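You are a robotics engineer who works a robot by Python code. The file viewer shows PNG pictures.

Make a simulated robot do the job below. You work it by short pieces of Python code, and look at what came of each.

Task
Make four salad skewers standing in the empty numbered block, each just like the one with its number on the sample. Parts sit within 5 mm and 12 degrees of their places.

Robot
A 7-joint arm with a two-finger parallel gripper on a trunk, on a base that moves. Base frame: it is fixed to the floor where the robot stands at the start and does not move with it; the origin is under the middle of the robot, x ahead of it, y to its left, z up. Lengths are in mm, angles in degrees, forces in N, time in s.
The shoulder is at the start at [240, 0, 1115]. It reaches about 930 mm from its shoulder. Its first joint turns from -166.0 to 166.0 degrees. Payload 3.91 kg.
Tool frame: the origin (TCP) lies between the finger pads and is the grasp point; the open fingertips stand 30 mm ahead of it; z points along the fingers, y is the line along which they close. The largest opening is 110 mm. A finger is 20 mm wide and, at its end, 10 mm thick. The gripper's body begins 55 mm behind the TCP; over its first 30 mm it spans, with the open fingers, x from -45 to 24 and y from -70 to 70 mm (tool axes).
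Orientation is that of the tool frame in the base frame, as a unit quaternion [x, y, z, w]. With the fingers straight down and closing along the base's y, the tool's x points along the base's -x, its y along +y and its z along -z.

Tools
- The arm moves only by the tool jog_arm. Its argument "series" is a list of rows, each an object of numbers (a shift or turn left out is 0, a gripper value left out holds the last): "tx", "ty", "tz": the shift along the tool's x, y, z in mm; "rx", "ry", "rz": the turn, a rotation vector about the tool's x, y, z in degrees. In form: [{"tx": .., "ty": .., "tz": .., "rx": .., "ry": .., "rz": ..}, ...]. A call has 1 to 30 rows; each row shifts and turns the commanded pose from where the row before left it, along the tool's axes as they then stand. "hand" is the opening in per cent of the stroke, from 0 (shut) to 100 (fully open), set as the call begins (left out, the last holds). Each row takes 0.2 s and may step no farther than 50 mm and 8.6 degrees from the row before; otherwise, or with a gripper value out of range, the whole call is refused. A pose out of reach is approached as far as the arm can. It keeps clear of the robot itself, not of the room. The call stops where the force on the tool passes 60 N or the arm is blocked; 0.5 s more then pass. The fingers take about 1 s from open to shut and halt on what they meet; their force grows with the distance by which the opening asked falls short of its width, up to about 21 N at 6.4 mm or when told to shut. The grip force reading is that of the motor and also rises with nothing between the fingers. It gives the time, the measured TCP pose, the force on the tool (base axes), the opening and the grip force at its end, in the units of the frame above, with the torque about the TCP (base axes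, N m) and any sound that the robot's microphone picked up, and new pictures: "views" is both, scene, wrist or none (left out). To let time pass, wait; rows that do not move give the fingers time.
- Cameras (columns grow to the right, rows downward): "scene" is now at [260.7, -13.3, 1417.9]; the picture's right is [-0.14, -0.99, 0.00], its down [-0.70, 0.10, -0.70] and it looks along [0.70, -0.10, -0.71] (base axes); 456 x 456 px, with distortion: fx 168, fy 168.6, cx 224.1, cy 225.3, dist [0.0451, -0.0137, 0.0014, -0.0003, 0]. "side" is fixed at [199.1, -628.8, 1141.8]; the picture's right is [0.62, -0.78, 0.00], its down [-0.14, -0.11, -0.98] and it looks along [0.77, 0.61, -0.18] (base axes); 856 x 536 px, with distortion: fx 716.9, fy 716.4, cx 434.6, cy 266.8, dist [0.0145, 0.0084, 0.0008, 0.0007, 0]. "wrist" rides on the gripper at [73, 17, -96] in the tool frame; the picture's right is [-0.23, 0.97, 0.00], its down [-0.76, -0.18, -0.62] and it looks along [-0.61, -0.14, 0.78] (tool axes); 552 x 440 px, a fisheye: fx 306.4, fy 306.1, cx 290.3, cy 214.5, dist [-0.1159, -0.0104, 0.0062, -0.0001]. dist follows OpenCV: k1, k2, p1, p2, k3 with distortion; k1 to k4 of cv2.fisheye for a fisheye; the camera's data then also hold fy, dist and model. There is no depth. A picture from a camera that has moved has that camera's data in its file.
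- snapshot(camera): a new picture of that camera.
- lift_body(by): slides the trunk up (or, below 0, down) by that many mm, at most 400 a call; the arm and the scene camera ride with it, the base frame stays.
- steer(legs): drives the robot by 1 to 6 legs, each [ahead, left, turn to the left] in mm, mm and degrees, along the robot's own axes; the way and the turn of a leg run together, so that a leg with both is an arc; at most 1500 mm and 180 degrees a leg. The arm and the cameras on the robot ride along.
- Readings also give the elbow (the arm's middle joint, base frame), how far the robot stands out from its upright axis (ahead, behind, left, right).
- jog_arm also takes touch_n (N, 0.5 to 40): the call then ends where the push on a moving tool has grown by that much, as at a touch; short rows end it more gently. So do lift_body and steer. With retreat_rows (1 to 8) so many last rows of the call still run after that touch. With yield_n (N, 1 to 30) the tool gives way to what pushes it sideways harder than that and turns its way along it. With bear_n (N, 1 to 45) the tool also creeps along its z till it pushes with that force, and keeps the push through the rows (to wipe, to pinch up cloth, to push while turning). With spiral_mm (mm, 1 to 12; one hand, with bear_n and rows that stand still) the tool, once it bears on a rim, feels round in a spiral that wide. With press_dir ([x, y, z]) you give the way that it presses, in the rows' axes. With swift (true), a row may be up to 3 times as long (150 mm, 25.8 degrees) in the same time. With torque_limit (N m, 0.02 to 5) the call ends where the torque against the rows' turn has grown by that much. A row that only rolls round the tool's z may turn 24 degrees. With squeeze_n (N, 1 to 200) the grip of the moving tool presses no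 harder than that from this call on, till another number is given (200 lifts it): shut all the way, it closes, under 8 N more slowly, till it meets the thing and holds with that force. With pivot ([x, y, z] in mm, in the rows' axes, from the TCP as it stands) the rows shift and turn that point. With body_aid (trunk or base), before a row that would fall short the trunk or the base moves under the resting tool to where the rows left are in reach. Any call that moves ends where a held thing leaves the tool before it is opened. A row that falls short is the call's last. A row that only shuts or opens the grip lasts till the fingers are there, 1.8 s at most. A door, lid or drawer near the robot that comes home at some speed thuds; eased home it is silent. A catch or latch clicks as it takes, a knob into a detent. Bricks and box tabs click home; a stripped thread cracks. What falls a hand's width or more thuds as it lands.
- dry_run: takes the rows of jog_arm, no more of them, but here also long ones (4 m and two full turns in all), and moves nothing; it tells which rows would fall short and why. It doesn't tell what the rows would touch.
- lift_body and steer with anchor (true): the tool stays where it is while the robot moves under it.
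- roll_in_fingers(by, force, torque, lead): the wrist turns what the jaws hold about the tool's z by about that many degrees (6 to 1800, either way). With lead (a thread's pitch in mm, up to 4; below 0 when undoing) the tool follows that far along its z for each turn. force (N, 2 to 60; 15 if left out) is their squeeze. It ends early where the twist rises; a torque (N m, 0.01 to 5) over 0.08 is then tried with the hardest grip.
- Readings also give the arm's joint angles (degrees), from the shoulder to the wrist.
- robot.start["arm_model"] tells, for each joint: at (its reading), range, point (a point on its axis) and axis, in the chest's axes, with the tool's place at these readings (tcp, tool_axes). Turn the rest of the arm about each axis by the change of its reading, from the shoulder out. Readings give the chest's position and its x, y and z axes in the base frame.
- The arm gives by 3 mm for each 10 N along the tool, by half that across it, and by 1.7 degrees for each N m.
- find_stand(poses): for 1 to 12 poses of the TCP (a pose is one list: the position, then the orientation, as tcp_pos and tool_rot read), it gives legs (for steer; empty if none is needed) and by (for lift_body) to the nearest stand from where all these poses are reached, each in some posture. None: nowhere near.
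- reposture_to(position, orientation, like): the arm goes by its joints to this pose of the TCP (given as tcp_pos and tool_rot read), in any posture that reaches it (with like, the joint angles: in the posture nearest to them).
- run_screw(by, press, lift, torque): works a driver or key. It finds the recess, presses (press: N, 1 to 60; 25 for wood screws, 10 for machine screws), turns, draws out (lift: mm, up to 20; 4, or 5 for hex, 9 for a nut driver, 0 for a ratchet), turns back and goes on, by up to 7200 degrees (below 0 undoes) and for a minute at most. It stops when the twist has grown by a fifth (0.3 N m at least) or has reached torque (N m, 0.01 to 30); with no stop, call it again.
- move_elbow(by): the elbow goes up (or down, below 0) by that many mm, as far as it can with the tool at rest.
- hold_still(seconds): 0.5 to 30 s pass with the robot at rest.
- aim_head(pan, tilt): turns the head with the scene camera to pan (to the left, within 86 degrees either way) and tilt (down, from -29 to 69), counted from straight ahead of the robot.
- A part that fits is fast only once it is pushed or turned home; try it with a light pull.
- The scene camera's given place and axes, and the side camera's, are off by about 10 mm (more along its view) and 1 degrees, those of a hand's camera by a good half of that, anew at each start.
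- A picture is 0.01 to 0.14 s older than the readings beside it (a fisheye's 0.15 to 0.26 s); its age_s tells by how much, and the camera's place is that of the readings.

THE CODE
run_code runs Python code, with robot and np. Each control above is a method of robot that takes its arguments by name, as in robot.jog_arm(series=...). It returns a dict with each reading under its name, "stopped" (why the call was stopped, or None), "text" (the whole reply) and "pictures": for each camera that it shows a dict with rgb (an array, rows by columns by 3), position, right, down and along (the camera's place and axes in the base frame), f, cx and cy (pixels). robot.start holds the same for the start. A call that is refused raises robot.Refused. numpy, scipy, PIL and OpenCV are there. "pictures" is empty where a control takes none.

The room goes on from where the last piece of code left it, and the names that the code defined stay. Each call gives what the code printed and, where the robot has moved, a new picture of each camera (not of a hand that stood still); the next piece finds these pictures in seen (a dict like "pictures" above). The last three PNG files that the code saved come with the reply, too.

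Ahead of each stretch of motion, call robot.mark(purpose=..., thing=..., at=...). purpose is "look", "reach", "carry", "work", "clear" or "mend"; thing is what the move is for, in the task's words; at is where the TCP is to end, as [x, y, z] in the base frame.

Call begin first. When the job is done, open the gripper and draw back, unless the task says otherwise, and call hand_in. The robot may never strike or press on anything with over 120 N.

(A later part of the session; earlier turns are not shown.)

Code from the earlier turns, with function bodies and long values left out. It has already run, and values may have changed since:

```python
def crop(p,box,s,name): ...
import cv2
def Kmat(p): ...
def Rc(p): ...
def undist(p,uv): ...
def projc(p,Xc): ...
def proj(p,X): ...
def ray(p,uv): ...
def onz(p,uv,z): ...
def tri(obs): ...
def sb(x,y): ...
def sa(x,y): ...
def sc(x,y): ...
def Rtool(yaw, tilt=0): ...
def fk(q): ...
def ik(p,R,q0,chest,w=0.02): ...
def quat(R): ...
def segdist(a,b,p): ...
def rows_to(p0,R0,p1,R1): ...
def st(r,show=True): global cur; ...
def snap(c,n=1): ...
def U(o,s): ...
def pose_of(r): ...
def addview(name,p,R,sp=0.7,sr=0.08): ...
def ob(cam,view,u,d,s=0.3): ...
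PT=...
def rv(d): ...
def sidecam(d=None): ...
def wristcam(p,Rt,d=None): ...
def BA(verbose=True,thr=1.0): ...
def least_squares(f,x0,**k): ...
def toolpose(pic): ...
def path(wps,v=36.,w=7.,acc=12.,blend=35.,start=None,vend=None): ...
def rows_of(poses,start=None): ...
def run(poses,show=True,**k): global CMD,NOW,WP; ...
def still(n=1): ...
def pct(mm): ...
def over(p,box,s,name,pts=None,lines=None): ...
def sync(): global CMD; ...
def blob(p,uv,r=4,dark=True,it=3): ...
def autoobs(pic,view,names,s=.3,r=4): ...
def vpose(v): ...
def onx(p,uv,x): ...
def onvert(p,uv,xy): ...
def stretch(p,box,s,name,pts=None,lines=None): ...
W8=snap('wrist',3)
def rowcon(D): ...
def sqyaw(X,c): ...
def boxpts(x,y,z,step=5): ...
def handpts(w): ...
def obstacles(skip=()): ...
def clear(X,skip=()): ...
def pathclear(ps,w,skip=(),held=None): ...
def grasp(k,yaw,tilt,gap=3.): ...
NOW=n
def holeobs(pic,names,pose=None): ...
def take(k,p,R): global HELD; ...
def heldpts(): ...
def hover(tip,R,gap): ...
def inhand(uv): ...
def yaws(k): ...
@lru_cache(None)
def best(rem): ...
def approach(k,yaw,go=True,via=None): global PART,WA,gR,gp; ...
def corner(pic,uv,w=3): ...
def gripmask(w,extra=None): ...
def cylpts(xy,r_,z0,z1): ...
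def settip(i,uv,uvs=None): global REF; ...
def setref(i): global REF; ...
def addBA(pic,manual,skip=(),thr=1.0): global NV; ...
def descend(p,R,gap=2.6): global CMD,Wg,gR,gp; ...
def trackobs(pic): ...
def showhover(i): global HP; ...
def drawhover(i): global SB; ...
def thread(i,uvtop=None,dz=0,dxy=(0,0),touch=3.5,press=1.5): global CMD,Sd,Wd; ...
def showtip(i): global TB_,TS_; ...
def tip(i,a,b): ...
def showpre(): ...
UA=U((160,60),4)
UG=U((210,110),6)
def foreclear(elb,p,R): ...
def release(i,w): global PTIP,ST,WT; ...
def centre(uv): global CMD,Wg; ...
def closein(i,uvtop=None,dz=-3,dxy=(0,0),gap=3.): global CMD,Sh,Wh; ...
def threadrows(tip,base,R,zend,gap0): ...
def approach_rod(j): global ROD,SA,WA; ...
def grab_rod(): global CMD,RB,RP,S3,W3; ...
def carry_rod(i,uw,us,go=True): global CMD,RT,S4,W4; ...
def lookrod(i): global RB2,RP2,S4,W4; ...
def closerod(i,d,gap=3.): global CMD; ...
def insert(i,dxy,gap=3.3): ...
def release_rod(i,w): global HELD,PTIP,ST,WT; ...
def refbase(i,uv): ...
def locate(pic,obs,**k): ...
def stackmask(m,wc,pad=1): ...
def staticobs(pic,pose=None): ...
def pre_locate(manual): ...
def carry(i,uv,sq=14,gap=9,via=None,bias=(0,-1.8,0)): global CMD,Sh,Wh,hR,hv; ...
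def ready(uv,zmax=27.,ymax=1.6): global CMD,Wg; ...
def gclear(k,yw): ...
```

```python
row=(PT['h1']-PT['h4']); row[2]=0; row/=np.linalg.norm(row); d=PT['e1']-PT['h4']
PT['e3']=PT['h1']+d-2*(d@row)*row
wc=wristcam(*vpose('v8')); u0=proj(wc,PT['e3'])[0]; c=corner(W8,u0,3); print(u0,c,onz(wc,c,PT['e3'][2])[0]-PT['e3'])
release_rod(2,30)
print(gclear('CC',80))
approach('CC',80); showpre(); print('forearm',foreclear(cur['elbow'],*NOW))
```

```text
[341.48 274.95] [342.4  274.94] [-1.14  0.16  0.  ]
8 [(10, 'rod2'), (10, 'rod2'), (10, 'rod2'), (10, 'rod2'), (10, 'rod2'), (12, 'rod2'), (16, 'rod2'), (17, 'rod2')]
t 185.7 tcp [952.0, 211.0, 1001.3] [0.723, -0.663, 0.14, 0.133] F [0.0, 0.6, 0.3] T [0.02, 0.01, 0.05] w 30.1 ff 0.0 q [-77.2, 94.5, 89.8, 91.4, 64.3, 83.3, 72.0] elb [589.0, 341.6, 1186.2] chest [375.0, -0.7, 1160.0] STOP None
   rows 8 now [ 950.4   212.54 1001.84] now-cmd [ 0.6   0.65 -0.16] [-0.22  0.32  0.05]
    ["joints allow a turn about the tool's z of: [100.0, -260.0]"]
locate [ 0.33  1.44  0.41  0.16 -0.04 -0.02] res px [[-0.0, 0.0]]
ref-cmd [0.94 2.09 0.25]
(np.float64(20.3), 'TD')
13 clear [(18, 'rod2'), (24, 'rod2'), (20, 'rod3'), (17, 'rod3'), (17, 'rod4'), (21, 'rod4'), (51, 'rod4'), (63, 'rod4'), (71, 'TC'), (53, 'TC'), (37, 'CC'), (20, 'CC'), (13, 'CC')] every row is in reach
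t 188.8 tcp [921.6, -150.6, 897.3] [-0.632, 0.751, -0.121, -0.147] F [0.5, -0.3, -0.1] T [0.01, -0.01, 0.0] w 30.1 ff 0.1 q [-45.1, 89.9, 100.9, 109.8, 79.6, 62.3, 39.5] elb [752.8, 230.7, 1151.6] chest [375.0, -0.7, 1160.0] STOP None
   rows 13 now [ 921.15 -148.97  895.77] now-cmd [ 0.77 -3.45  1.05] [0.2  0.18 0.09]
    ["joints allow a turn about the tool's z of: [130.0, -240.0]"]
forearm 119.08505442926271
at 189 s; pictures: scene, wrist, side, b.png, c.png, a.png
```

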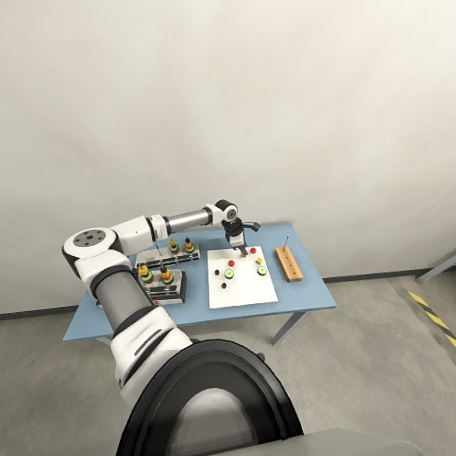

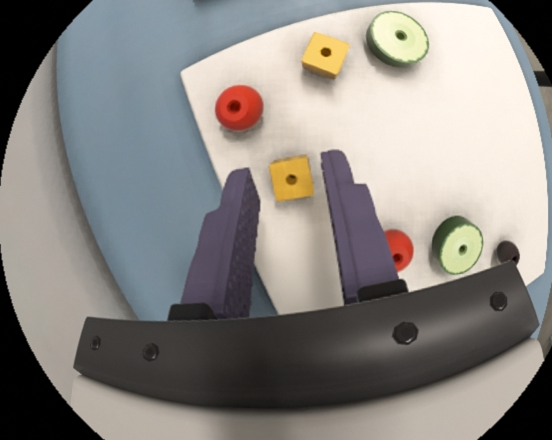

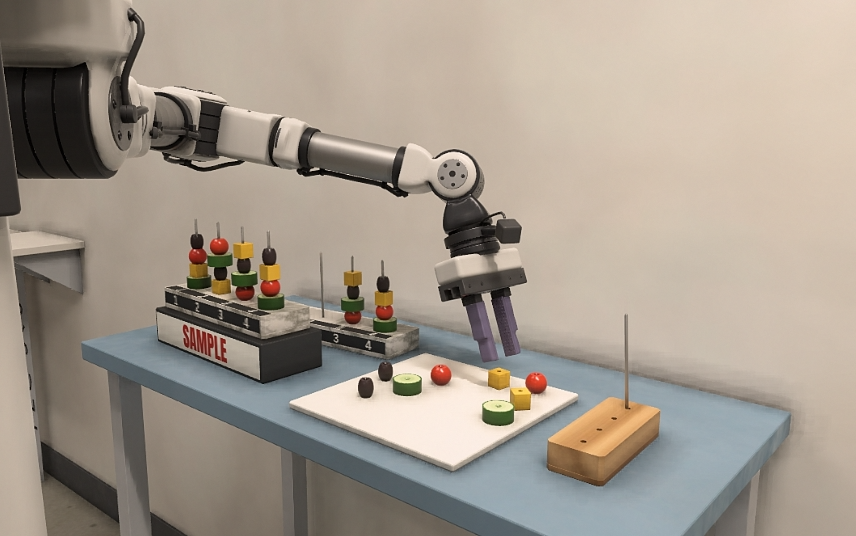

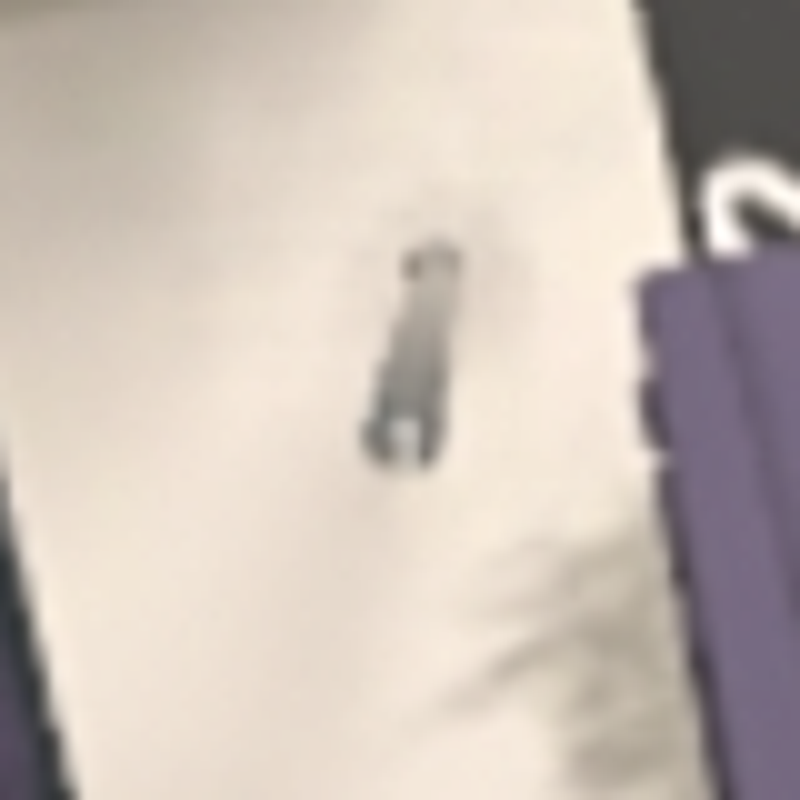

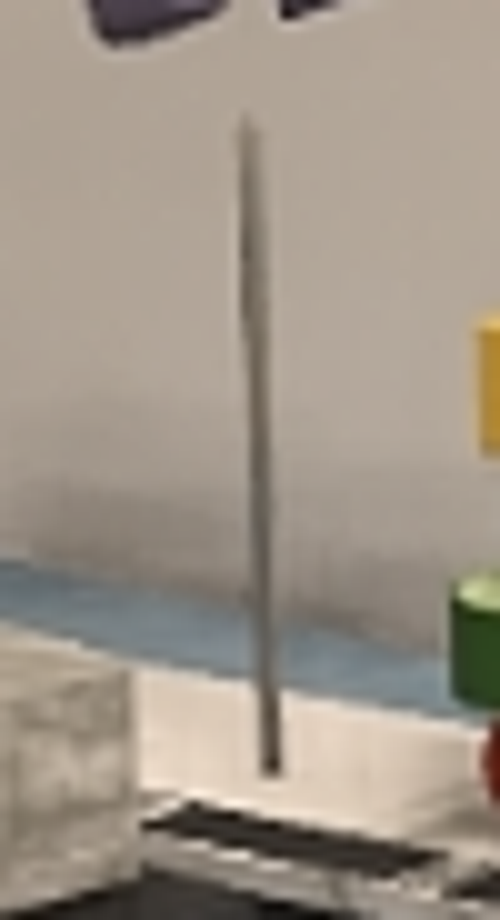

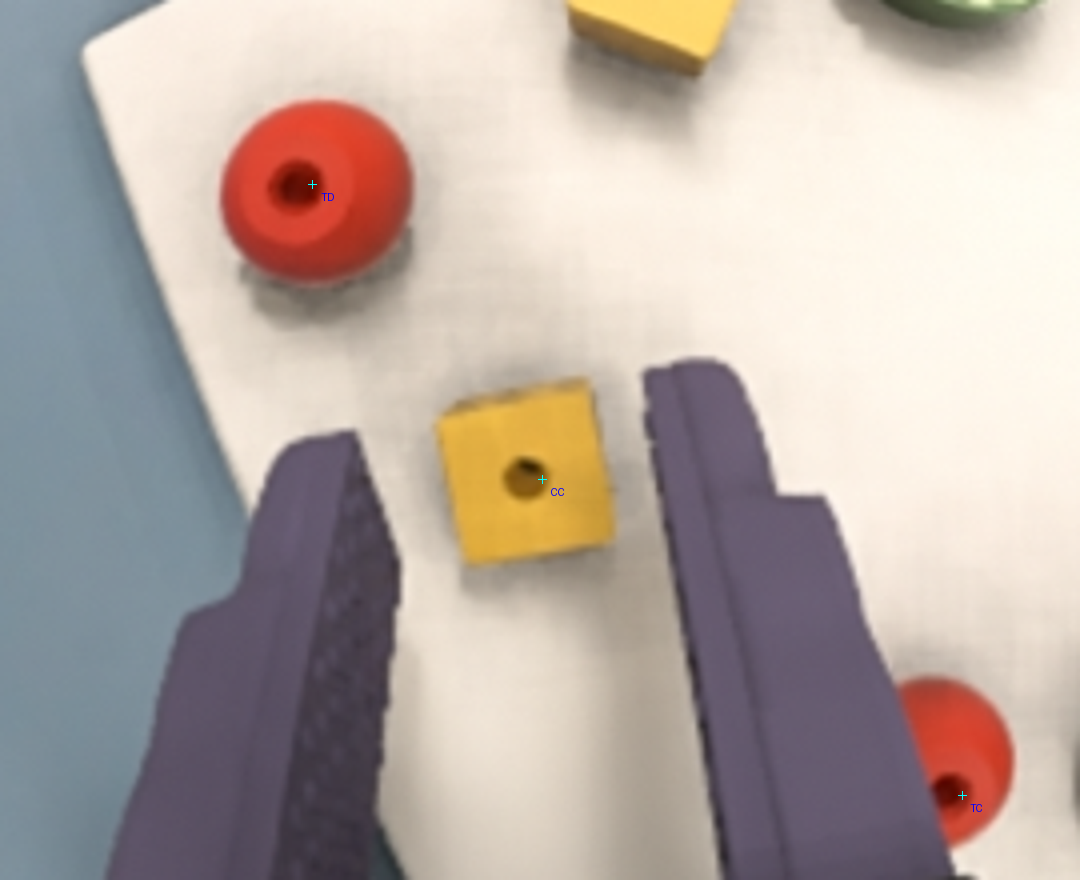

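```python
def sdf(X):
    cyl,box=obstacles(); D=X[:,2]-822.
    for k,c,r_,zt in cyl:
        if k.startswith('sam') and 'rod' not in k: r_=13
        a=np.linalg.norm(X[:,:2]-c,axis=1)-r_; b=X[:,2]-zt
        D=np.minimum(D,np.where((a>0)&(b>0),np.hypot(a,b),np.maximum(a,b)))
    for k,c,y,h,zt in box:
        Y=(X[:,:2]-c)@rv([0,0,y])[:2,:2]; q=np.c_[np.abs(Y)-h,X[:,2]-zt]
        D=np.minimum(D,np.linalg.norm(np.maximum(q,0),axis=1)+np.minimum(q.max(1),0))
    return D
def trackobs(pic):
    g0=cv2.cvtColor(REF['pic']['rgb'],cv2.COLOR_RGB2GRAY); g1=cv2.cvtColor(pic['rgb'],cv2.COLOR_RGB2GRAY)
    w0=wristcam(*REF['pose']); w1=wristcam(*toolpose(pic))
    m=gripmask(REF['w'])|gripmask(cur['width'],heldpts()); m=cv2.dilate(m,np.ones((19,19)))
    c=cv2.goodFeaturesToTrack(g0,300,.003,6,mask=(1-m).astype(np.uint8),blockSize=5).reshape(-1,2)
    d=ray(w0,c); X=w0['position']+d*60
    for _ in range(60): X=X+d*np.clip(sdf(X)-.5,0,60)[:,None]
    ok=(X[:,0]>690)&(X[:,0]<1060)&(X[:,1]<440)&(X[:,1]>-300); X=X[ok]; c=c[ok]
    def nz(g): g=g.astype(np.float32); return np.clip(128+260*(g/(cv2.GaussianBlur(g,(0,0),6)+8)-.93),0,255).astype(np.uint8)
    a,b=nz(g0),nz(g1); kw=dict(winSize=(13,13),maxLevel=1,flags=cv2.OPTFLOW_USE_INITIAL_FLOW,criteria=(3,50,.005))
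    c1,s1,_=cv2.calcOpticalFlowPyrLK(a,b,c.astype(np.float32),proj(w1,X).astype(np.float32),**kw)
    c0,s0,_=cv2.calcOpticalFlowPyrLK(b,a,c1,c.astype(np.float32).copy(),**kw)
    ok=(s1[:,0]>0)&(s0[:,0]>0)&(np.linalg.norm(c0-c,axis=1)<.3)
    return [(x,u_,.35) for x,u_ in zip(X[ok],c1[ok].astype(float))]
staticobs2=staticobs(REF['pic']); refbase(2,(433,268))
tip(2,(403,438),(249,118))
p,R=pre_locate(dict(CC=UA(526,478),TD=UA(297,187)))
X=onz(wristcam(p,R),[UA(*c) for c in [(437,420),(591,394),(616,539),(467,567)]],PT['CC'][2]); print('CC',sqyaw(X,X.mean(0)))
descend(p,R,3.0)
```

```text
locate [ 0.29  1.73 -0.19  0.15 -0.03 -0.06] res px [[-0.0, -0.0], [0.1, 0.1]]
tip [948.3  201.49 957.5 ] lean [ -2.49  -0.4  106.15] side res px [-0.26  0.04]
locate [-1.96  0.73  0.24  0.08 -0.02  0.03] res px [[-0.3, 0.1], [-0.3, 0.1], [-0.3, -0.4], [0.2, 0.3], [0.1, -0.4]]
off [-1.19 -2.73  1.3 ]
CC (np.float64(-10.945475970068383), array([19.71, 19.59, 19.33, 19.83]))
clear (np.float64(0.9), 'CC')
t 190.1 tcp [922.9, -145.4, 863.7] [-0.628, 0.754, -0.127, -0.148] F [0.7, 0.5, -0.1] T [0.03, -0.02, 0.04] w 30.1 ff 0.1 q [-45.2, 87.2, 103.9, 108.4, 82.3, 60.0, 41.6] elb [752.7, 230.3, 1132.5] chest [375.0, -0.7, 1160.0] STOP None
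   rows 5 now [ 921.91 -145.63  863.45] now-cmd [ 1.53 -0.11 -1.27] [-0.48 -0.1  -0.34]
    ["joints allow a turn about the tool's z of: [130.0, -250.0]"]
at 190 s; pictures: scene, wrist, side, a.png
```

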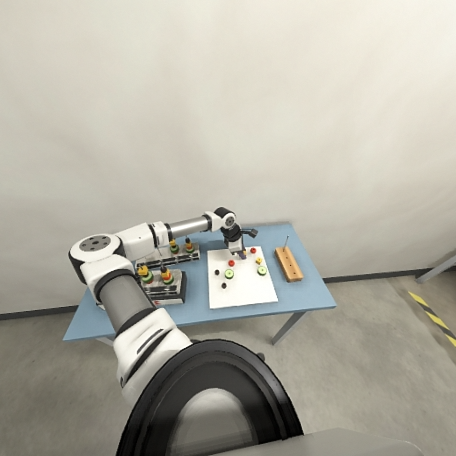

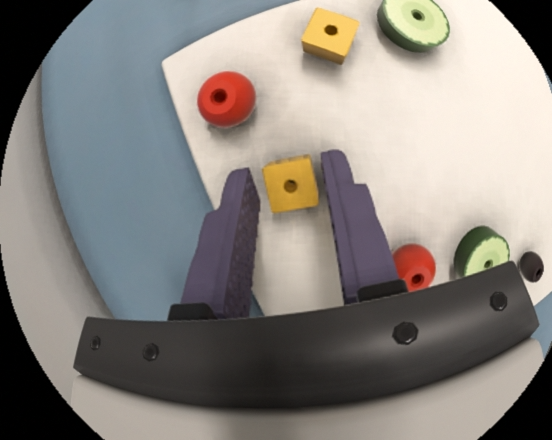

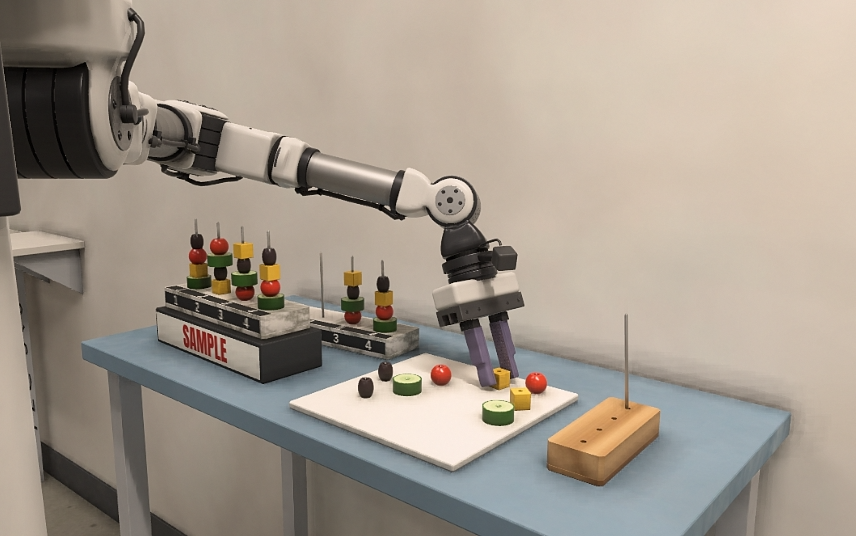

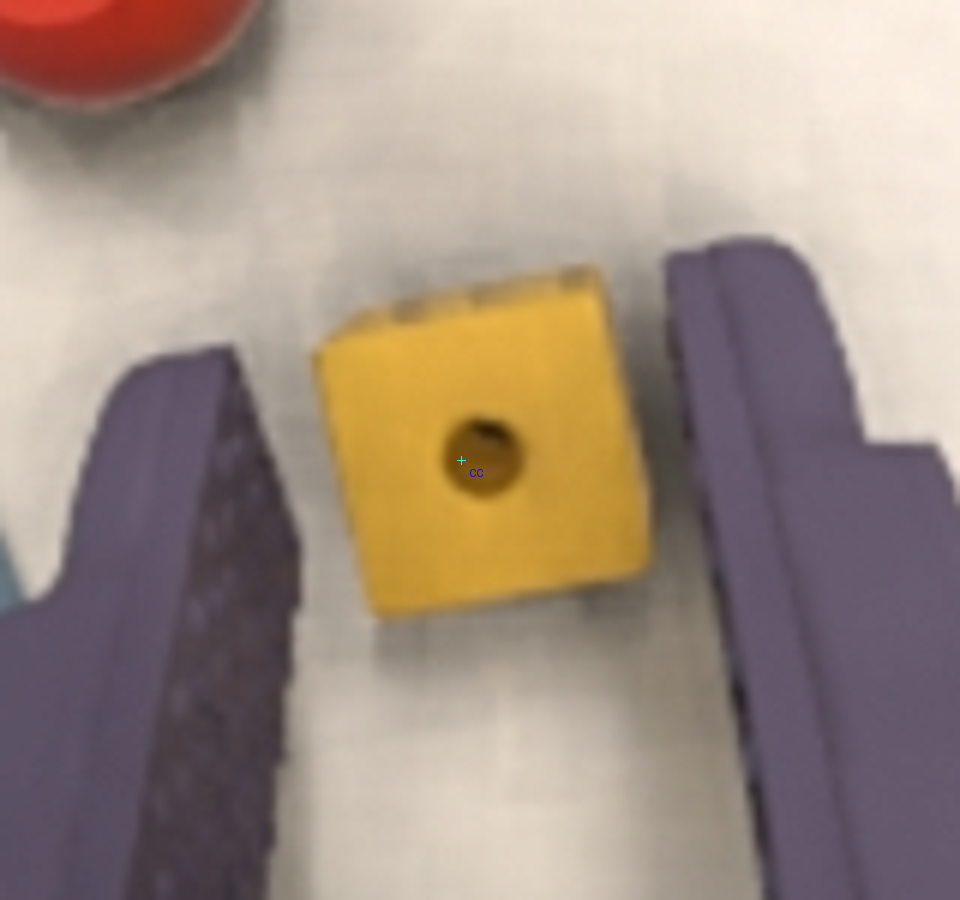

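```python
print('forearm',foreclear(cur['elbow'],*NOW))
carry(2,UG(484,457),bias=(0,-1.6,0)); print('forearm',foreclear(cur['elbow'],*NOW))
```

```text
forearm 95.37501092775929
locate [ 0.11 -0.14  1.2   0.    0.07 -0.08] res px [[-0.3, 0.6], [-0.3, -0.4], [-0.1, 0.1], [0.1, -0.4], [0.2, -0.0]]
grasp off [ 1.65 -0.24 -0.08]
top in tool [ 3.69  1.62 17.2 ] axis [ 0.38 -0.   -0.92]
15 clear [(20, 'TD'), (20, 'TD'), (21, 'TD'), (28, 'TD'), (48, 'TC'), (61, 'TC'), (67, 'rod4'), (64, 'rod4'), (33, 'rod4'), (21, 'rod4'), (22, 'rod4'), (22, 'rod3'), (22, 'rod2'), (15, 'rod2'), (9, 'rod2')] every row is in reach
t 194.3 tcp [945.8, 209.8, 997.9] [0.725, -0.662, 0.141, 0.128] F [-0.2, 0.5, -0.2] T [0.02, -0.01, 0.03] w 19.7 ff 12.0 q [-78.2, 93.8, 89.4, 93.0, 65.3, 83.1, 71.3] elb [581.7, 346.0, 1185.6] chest [374.9, -0.7, 1160.0] STOP None
   rows 16 now [945.69 211.56 998.69] now-cmd [-1.78  2.01 -2.88] [ 0.07 -0.01  0.16]
    ["joints allow a turn about the tool's z of: [100.0, -190.0]"]
no marks
tracked 214 of 266 med 0.34 tip-bot by holes [ 1.74 -0.45 -6.61] by tracking [ 2.43 -2.08 -7.41] rot [-0.02  0.07  0.08]
forearm 176.89545167147494
at 194 s; pictures: scene, wrist, side, a.png, b.png
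```

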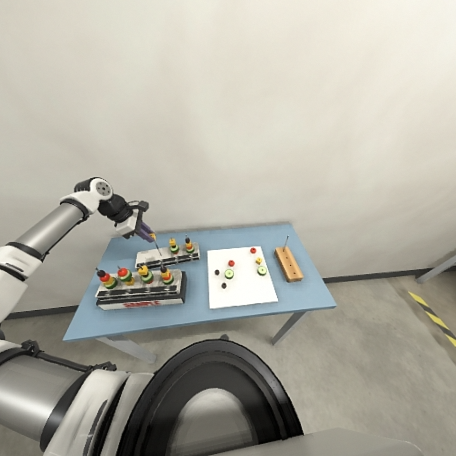

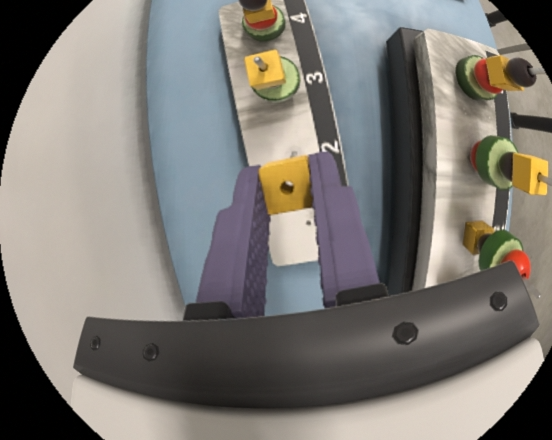

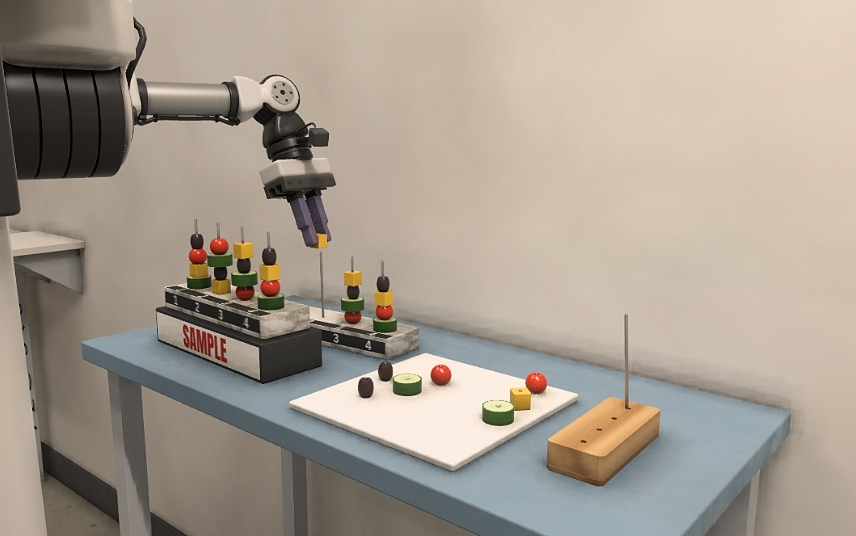

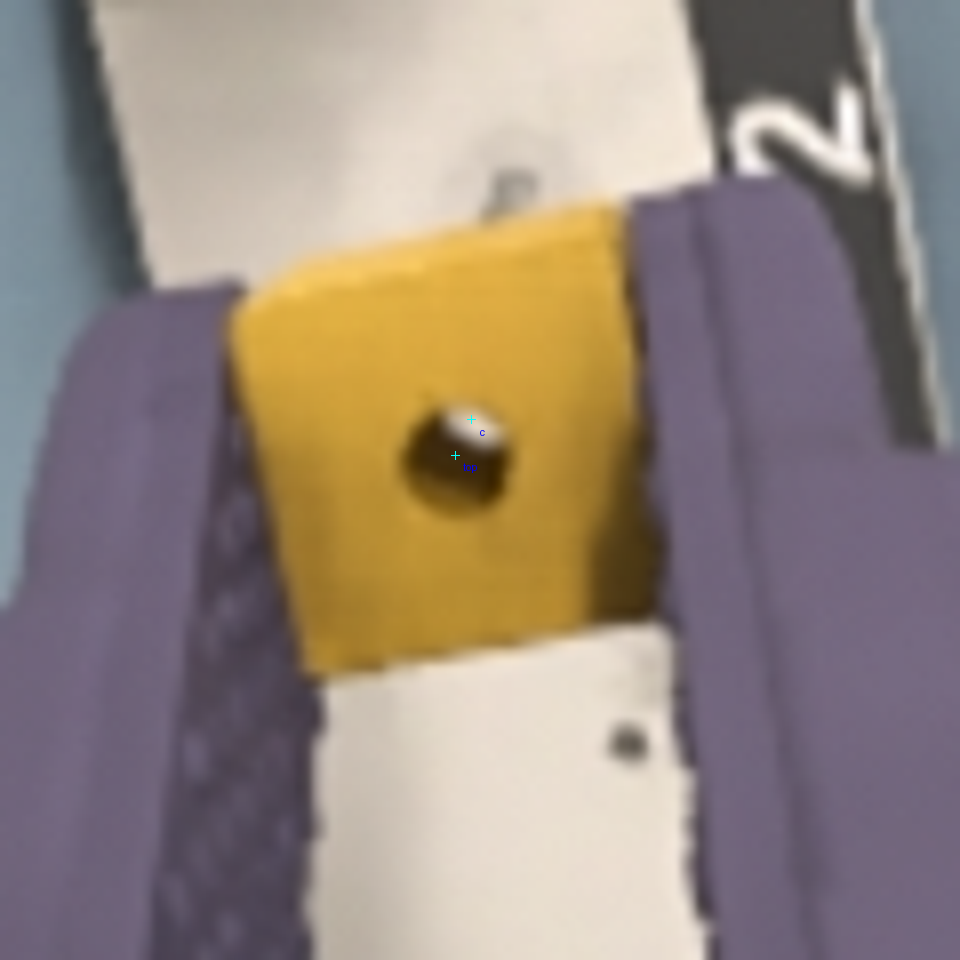

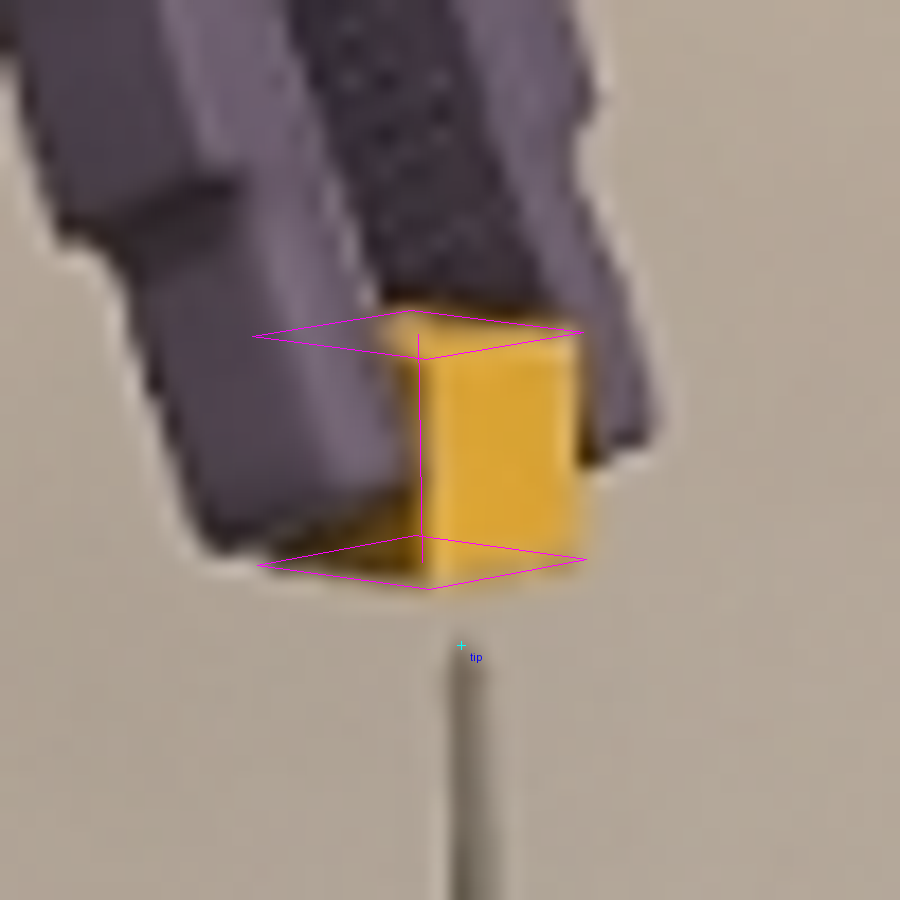

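```python
closein(2,(458,460),dz=-.4)
```

```text
top in tool [ 3.44  0.06 17.09] was [ 3.69 -0.02 17.2 ]
step [ 2.49 -2.35 -3.51]
t 195.2 tcp [949.6, 207.6, 996.4] [0.724, -0.662, 0.141, 0.129] F [0.2, -0.2, -0.3] T [-0.04, 0.01, -0.01] w 19.7 ff 12.6 q [-77.8, 93.6, 90.2, 92.9, 65.6, 82.2, 71.3] elb [585.8, 343.2, 1187.4] chest [375.4, -0.3, 1164.4] STOP None
   rows 3 now [947.44 208.35 996.72] now-cmd [-0.13 -2.54  1.16] [-0.03  0.03  0.11]
    ["joints allow a turn about the tool's z of: [100.0, -200.0]"]
no marks
tracked 215 of 264 med 0.34 tip-bot by holes [ 0.13  2.55 -4.66] by tracking [-0.45 -0.14 -5.11] rot [-0.12  0.01  0.13]
at 195 s; pictures: scene, wrist, side, a.png, b.png
```

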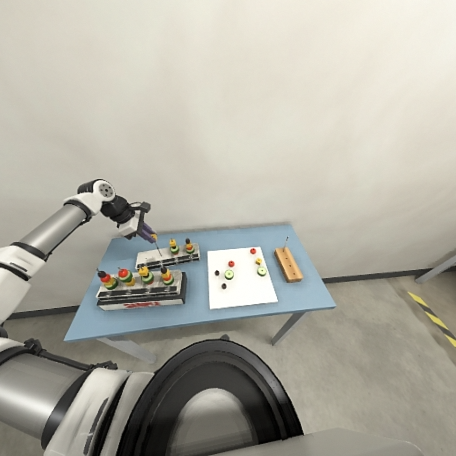

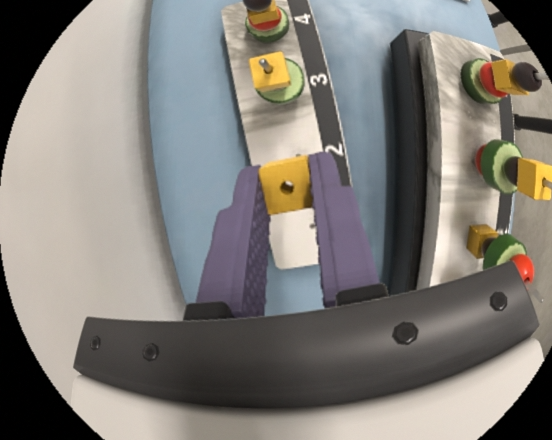

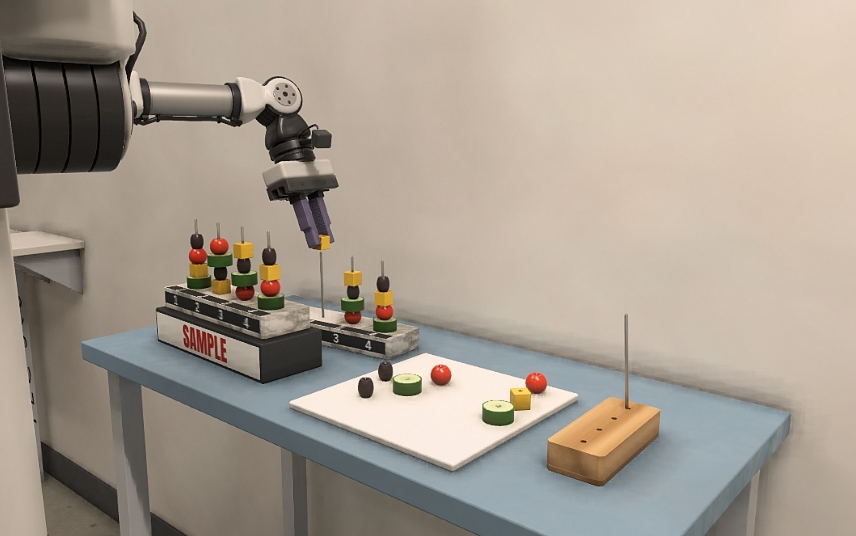

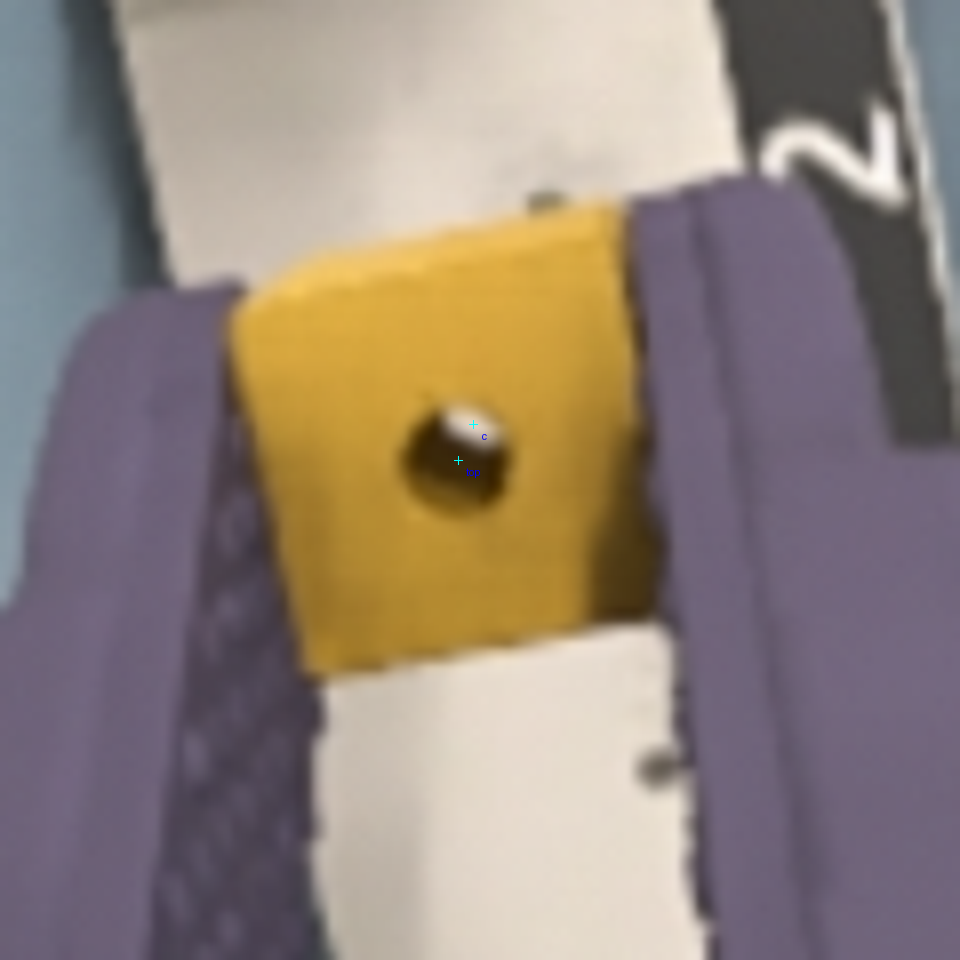

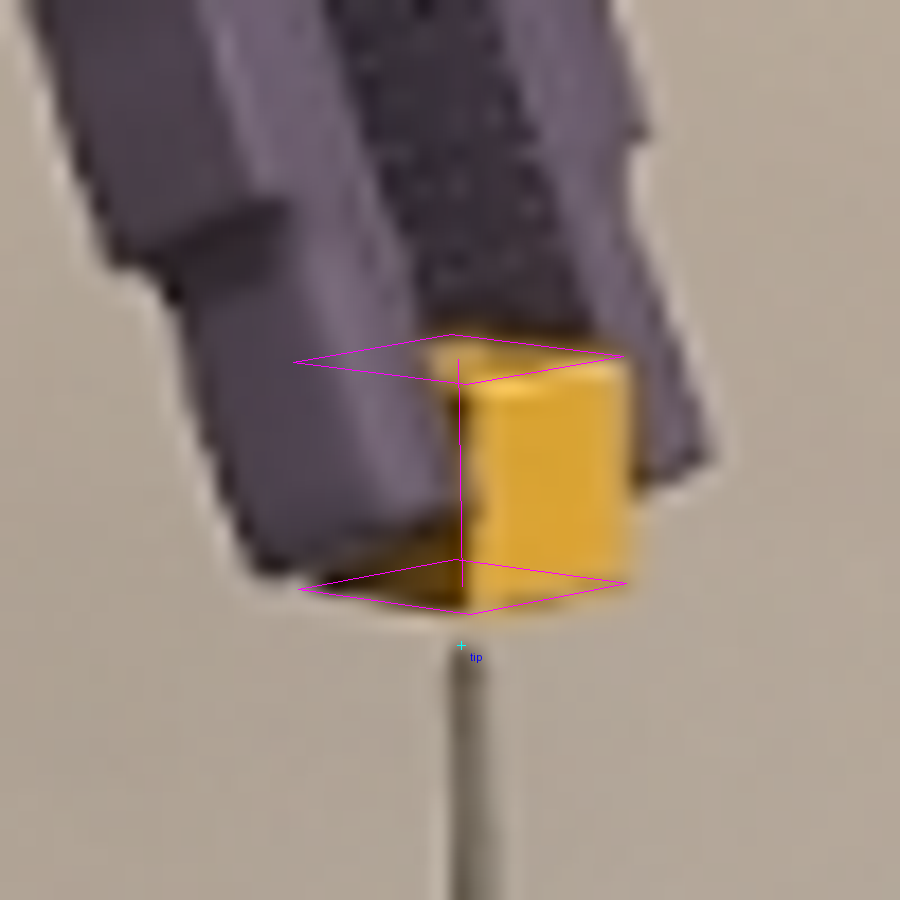

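```python
thread(2,dz=-.6,dxy=(.1,-.2)); print('forearm',foreclear(cur['elbow'],*NOW))
```

```text
tip-bot [-0.55  0.06 -4.01]
19 (np.float64(27.1), 'samblk')
t 201.2 tcp [951.5, 208.2, 886.5] [0.725, -0.663, 0.139, 0.126] F [0.1, 0.5, 0.2] T [0.0, -0.01, 0.01] w 19.7 ff 12.6 q [-76.7, 85.7, 98.4, 91.1, 73.6, 74.9, 74.2] elb [591.8, 341.7, 1130.5] chest [375.4, -0.3, 1164.3] STOP None
   rows 19 now [949.75 210.5  886.81] now-cmd [-0.02 -1.59  1.75] [0.48 0.07 0.15]
    ["joints allow a turn about the tool's z of: [100.0, -280.0]"]
bottom z by reading 852.1710158408317 stack top 852.0
forearm 87.71782089083989
at 201 s; pictures: scene, wrist, side, a.png, b.png
```

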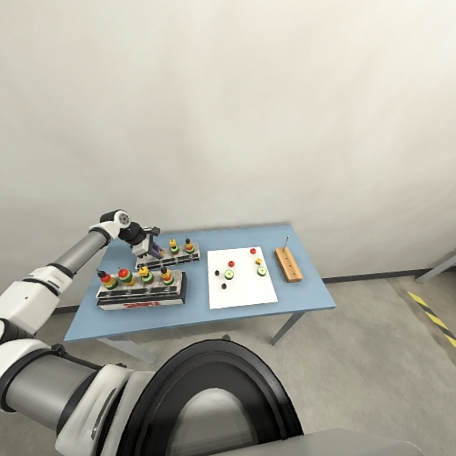

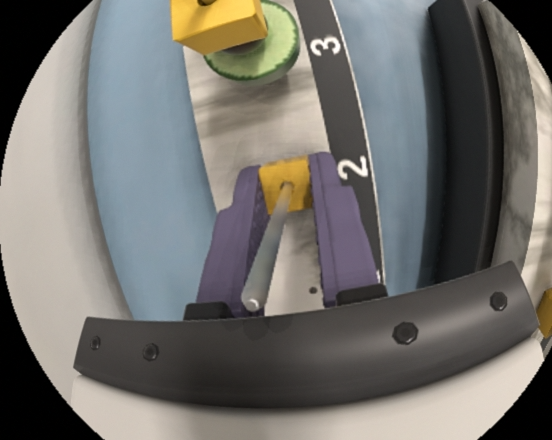

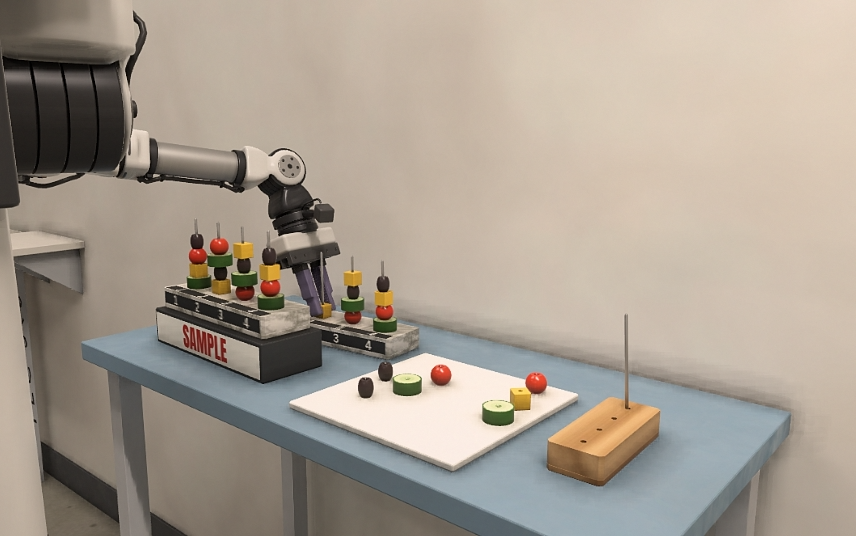

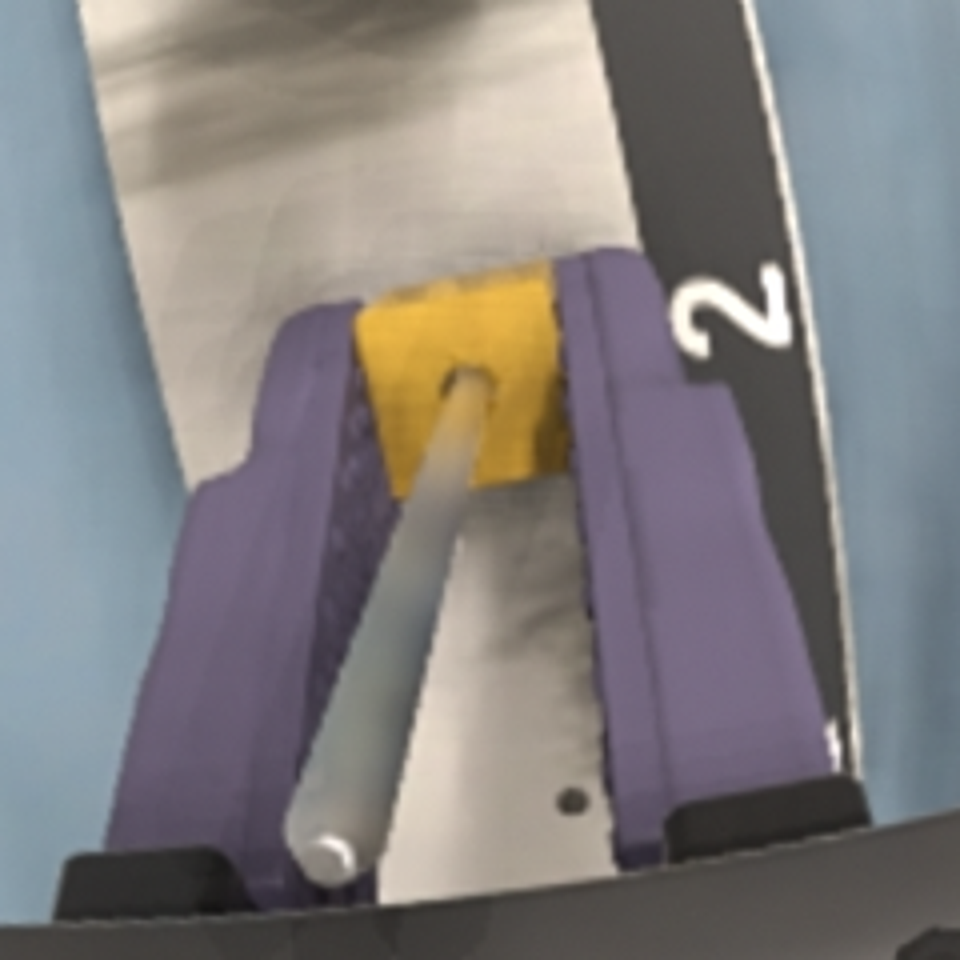

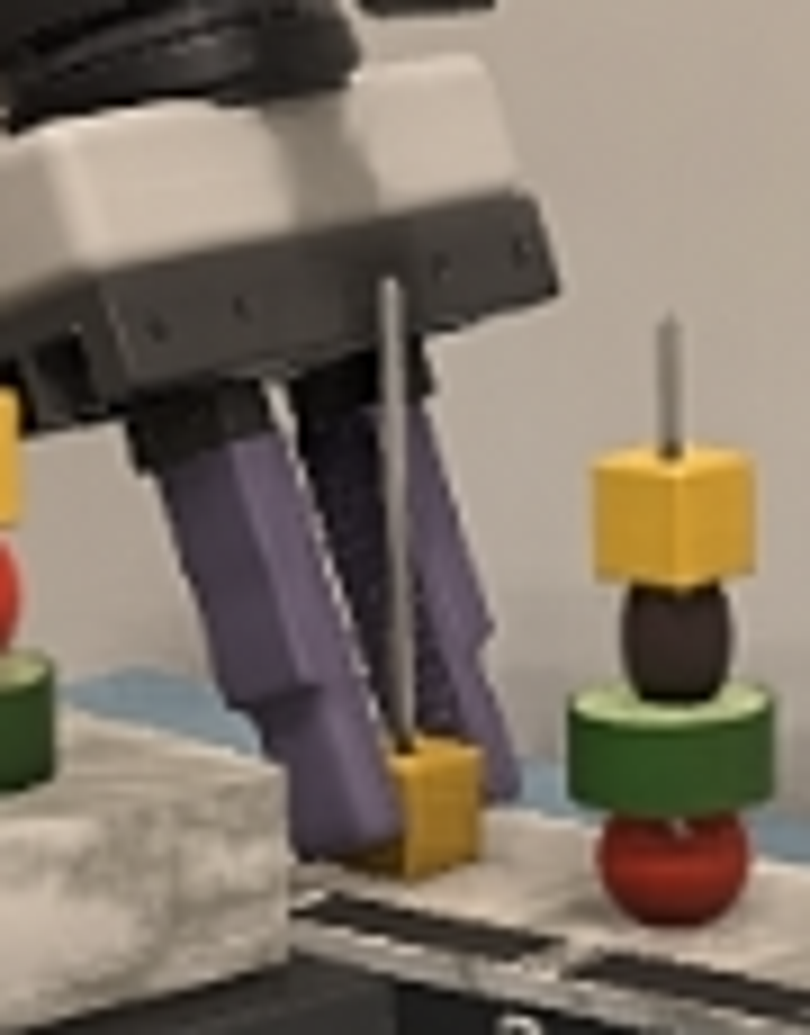

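```python
release(2,29); approach('OB',95); showpre(); print(gclear('OB',95)); print(cur['elbow'])
```

```text
t 203.5 tcp [949.8, 208.0, 1003.0] [0.725, -0.663, 0.139, 0.126] F [0.1, 0.1, 0.3] T [-0.02, -0.02, -0.02] w 28.7 ff 0.2 q [-77.5, 94.0, 89.6, 92.9, 65.7, 82.7, 70.9] elb [587.3, 341.8, 1189.8] chest [375.3, -0.4, 1164.3] STOP None
   rows 8 now [ 950.28  210.17 1002.86] now-cmd [ 0.51 -1.92  1.3 ] [ 0.53 -0.02  0.07]
    ["joints allow a turn about the tool's z of: [100.0, -210.0]"]
locate [-0.59 -0.02 -0.02 -0.    0.07  0.02] res px [[0.0, -0.0]]
ref-cmd [-0.08 -1.94  1.27]
12 clear [(17, 'rod2'), (24, 'rod2'), (19, 'rod3'), (17, 'rod3'), (17, 'rod4'), (19, 'rod4'), (39, 'rod4'), (35, 'rod4'), (28, 'rod4'), (34, 'OB'), (18, 'OB'), (13, 'OB')] every row is in reach
t 206.2 tcp [845.0, -23.9, 895.6] [0.725, -0.663, 0.139, 0.126] F [-0.1, -1.0, -0.8] T [-0.01, 0.0, 0.0] w 28.7 ff 0.1 q [-71.2, 91.6, 104.6, 128.7, 86.9, 58.6, 31.0] elb [623.2, 331.8, 1167.3] chest [374.2, -0.7, 1166.9] STOP None
   rows 12 now [844.68 -21.94 895.86] now-cmd [ 0.62 -1.66  1.71] [ 0.52 -0.03  0.09]
    ["joints allow a turn about the tool's z of: [140.0, -220.0]"]
(np.float64(17.1), 'KB')
[623.2, 331.8, 1167.3]
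at 206 s; pictures: scene, wrist, side, b.png, c.png, a.png
```

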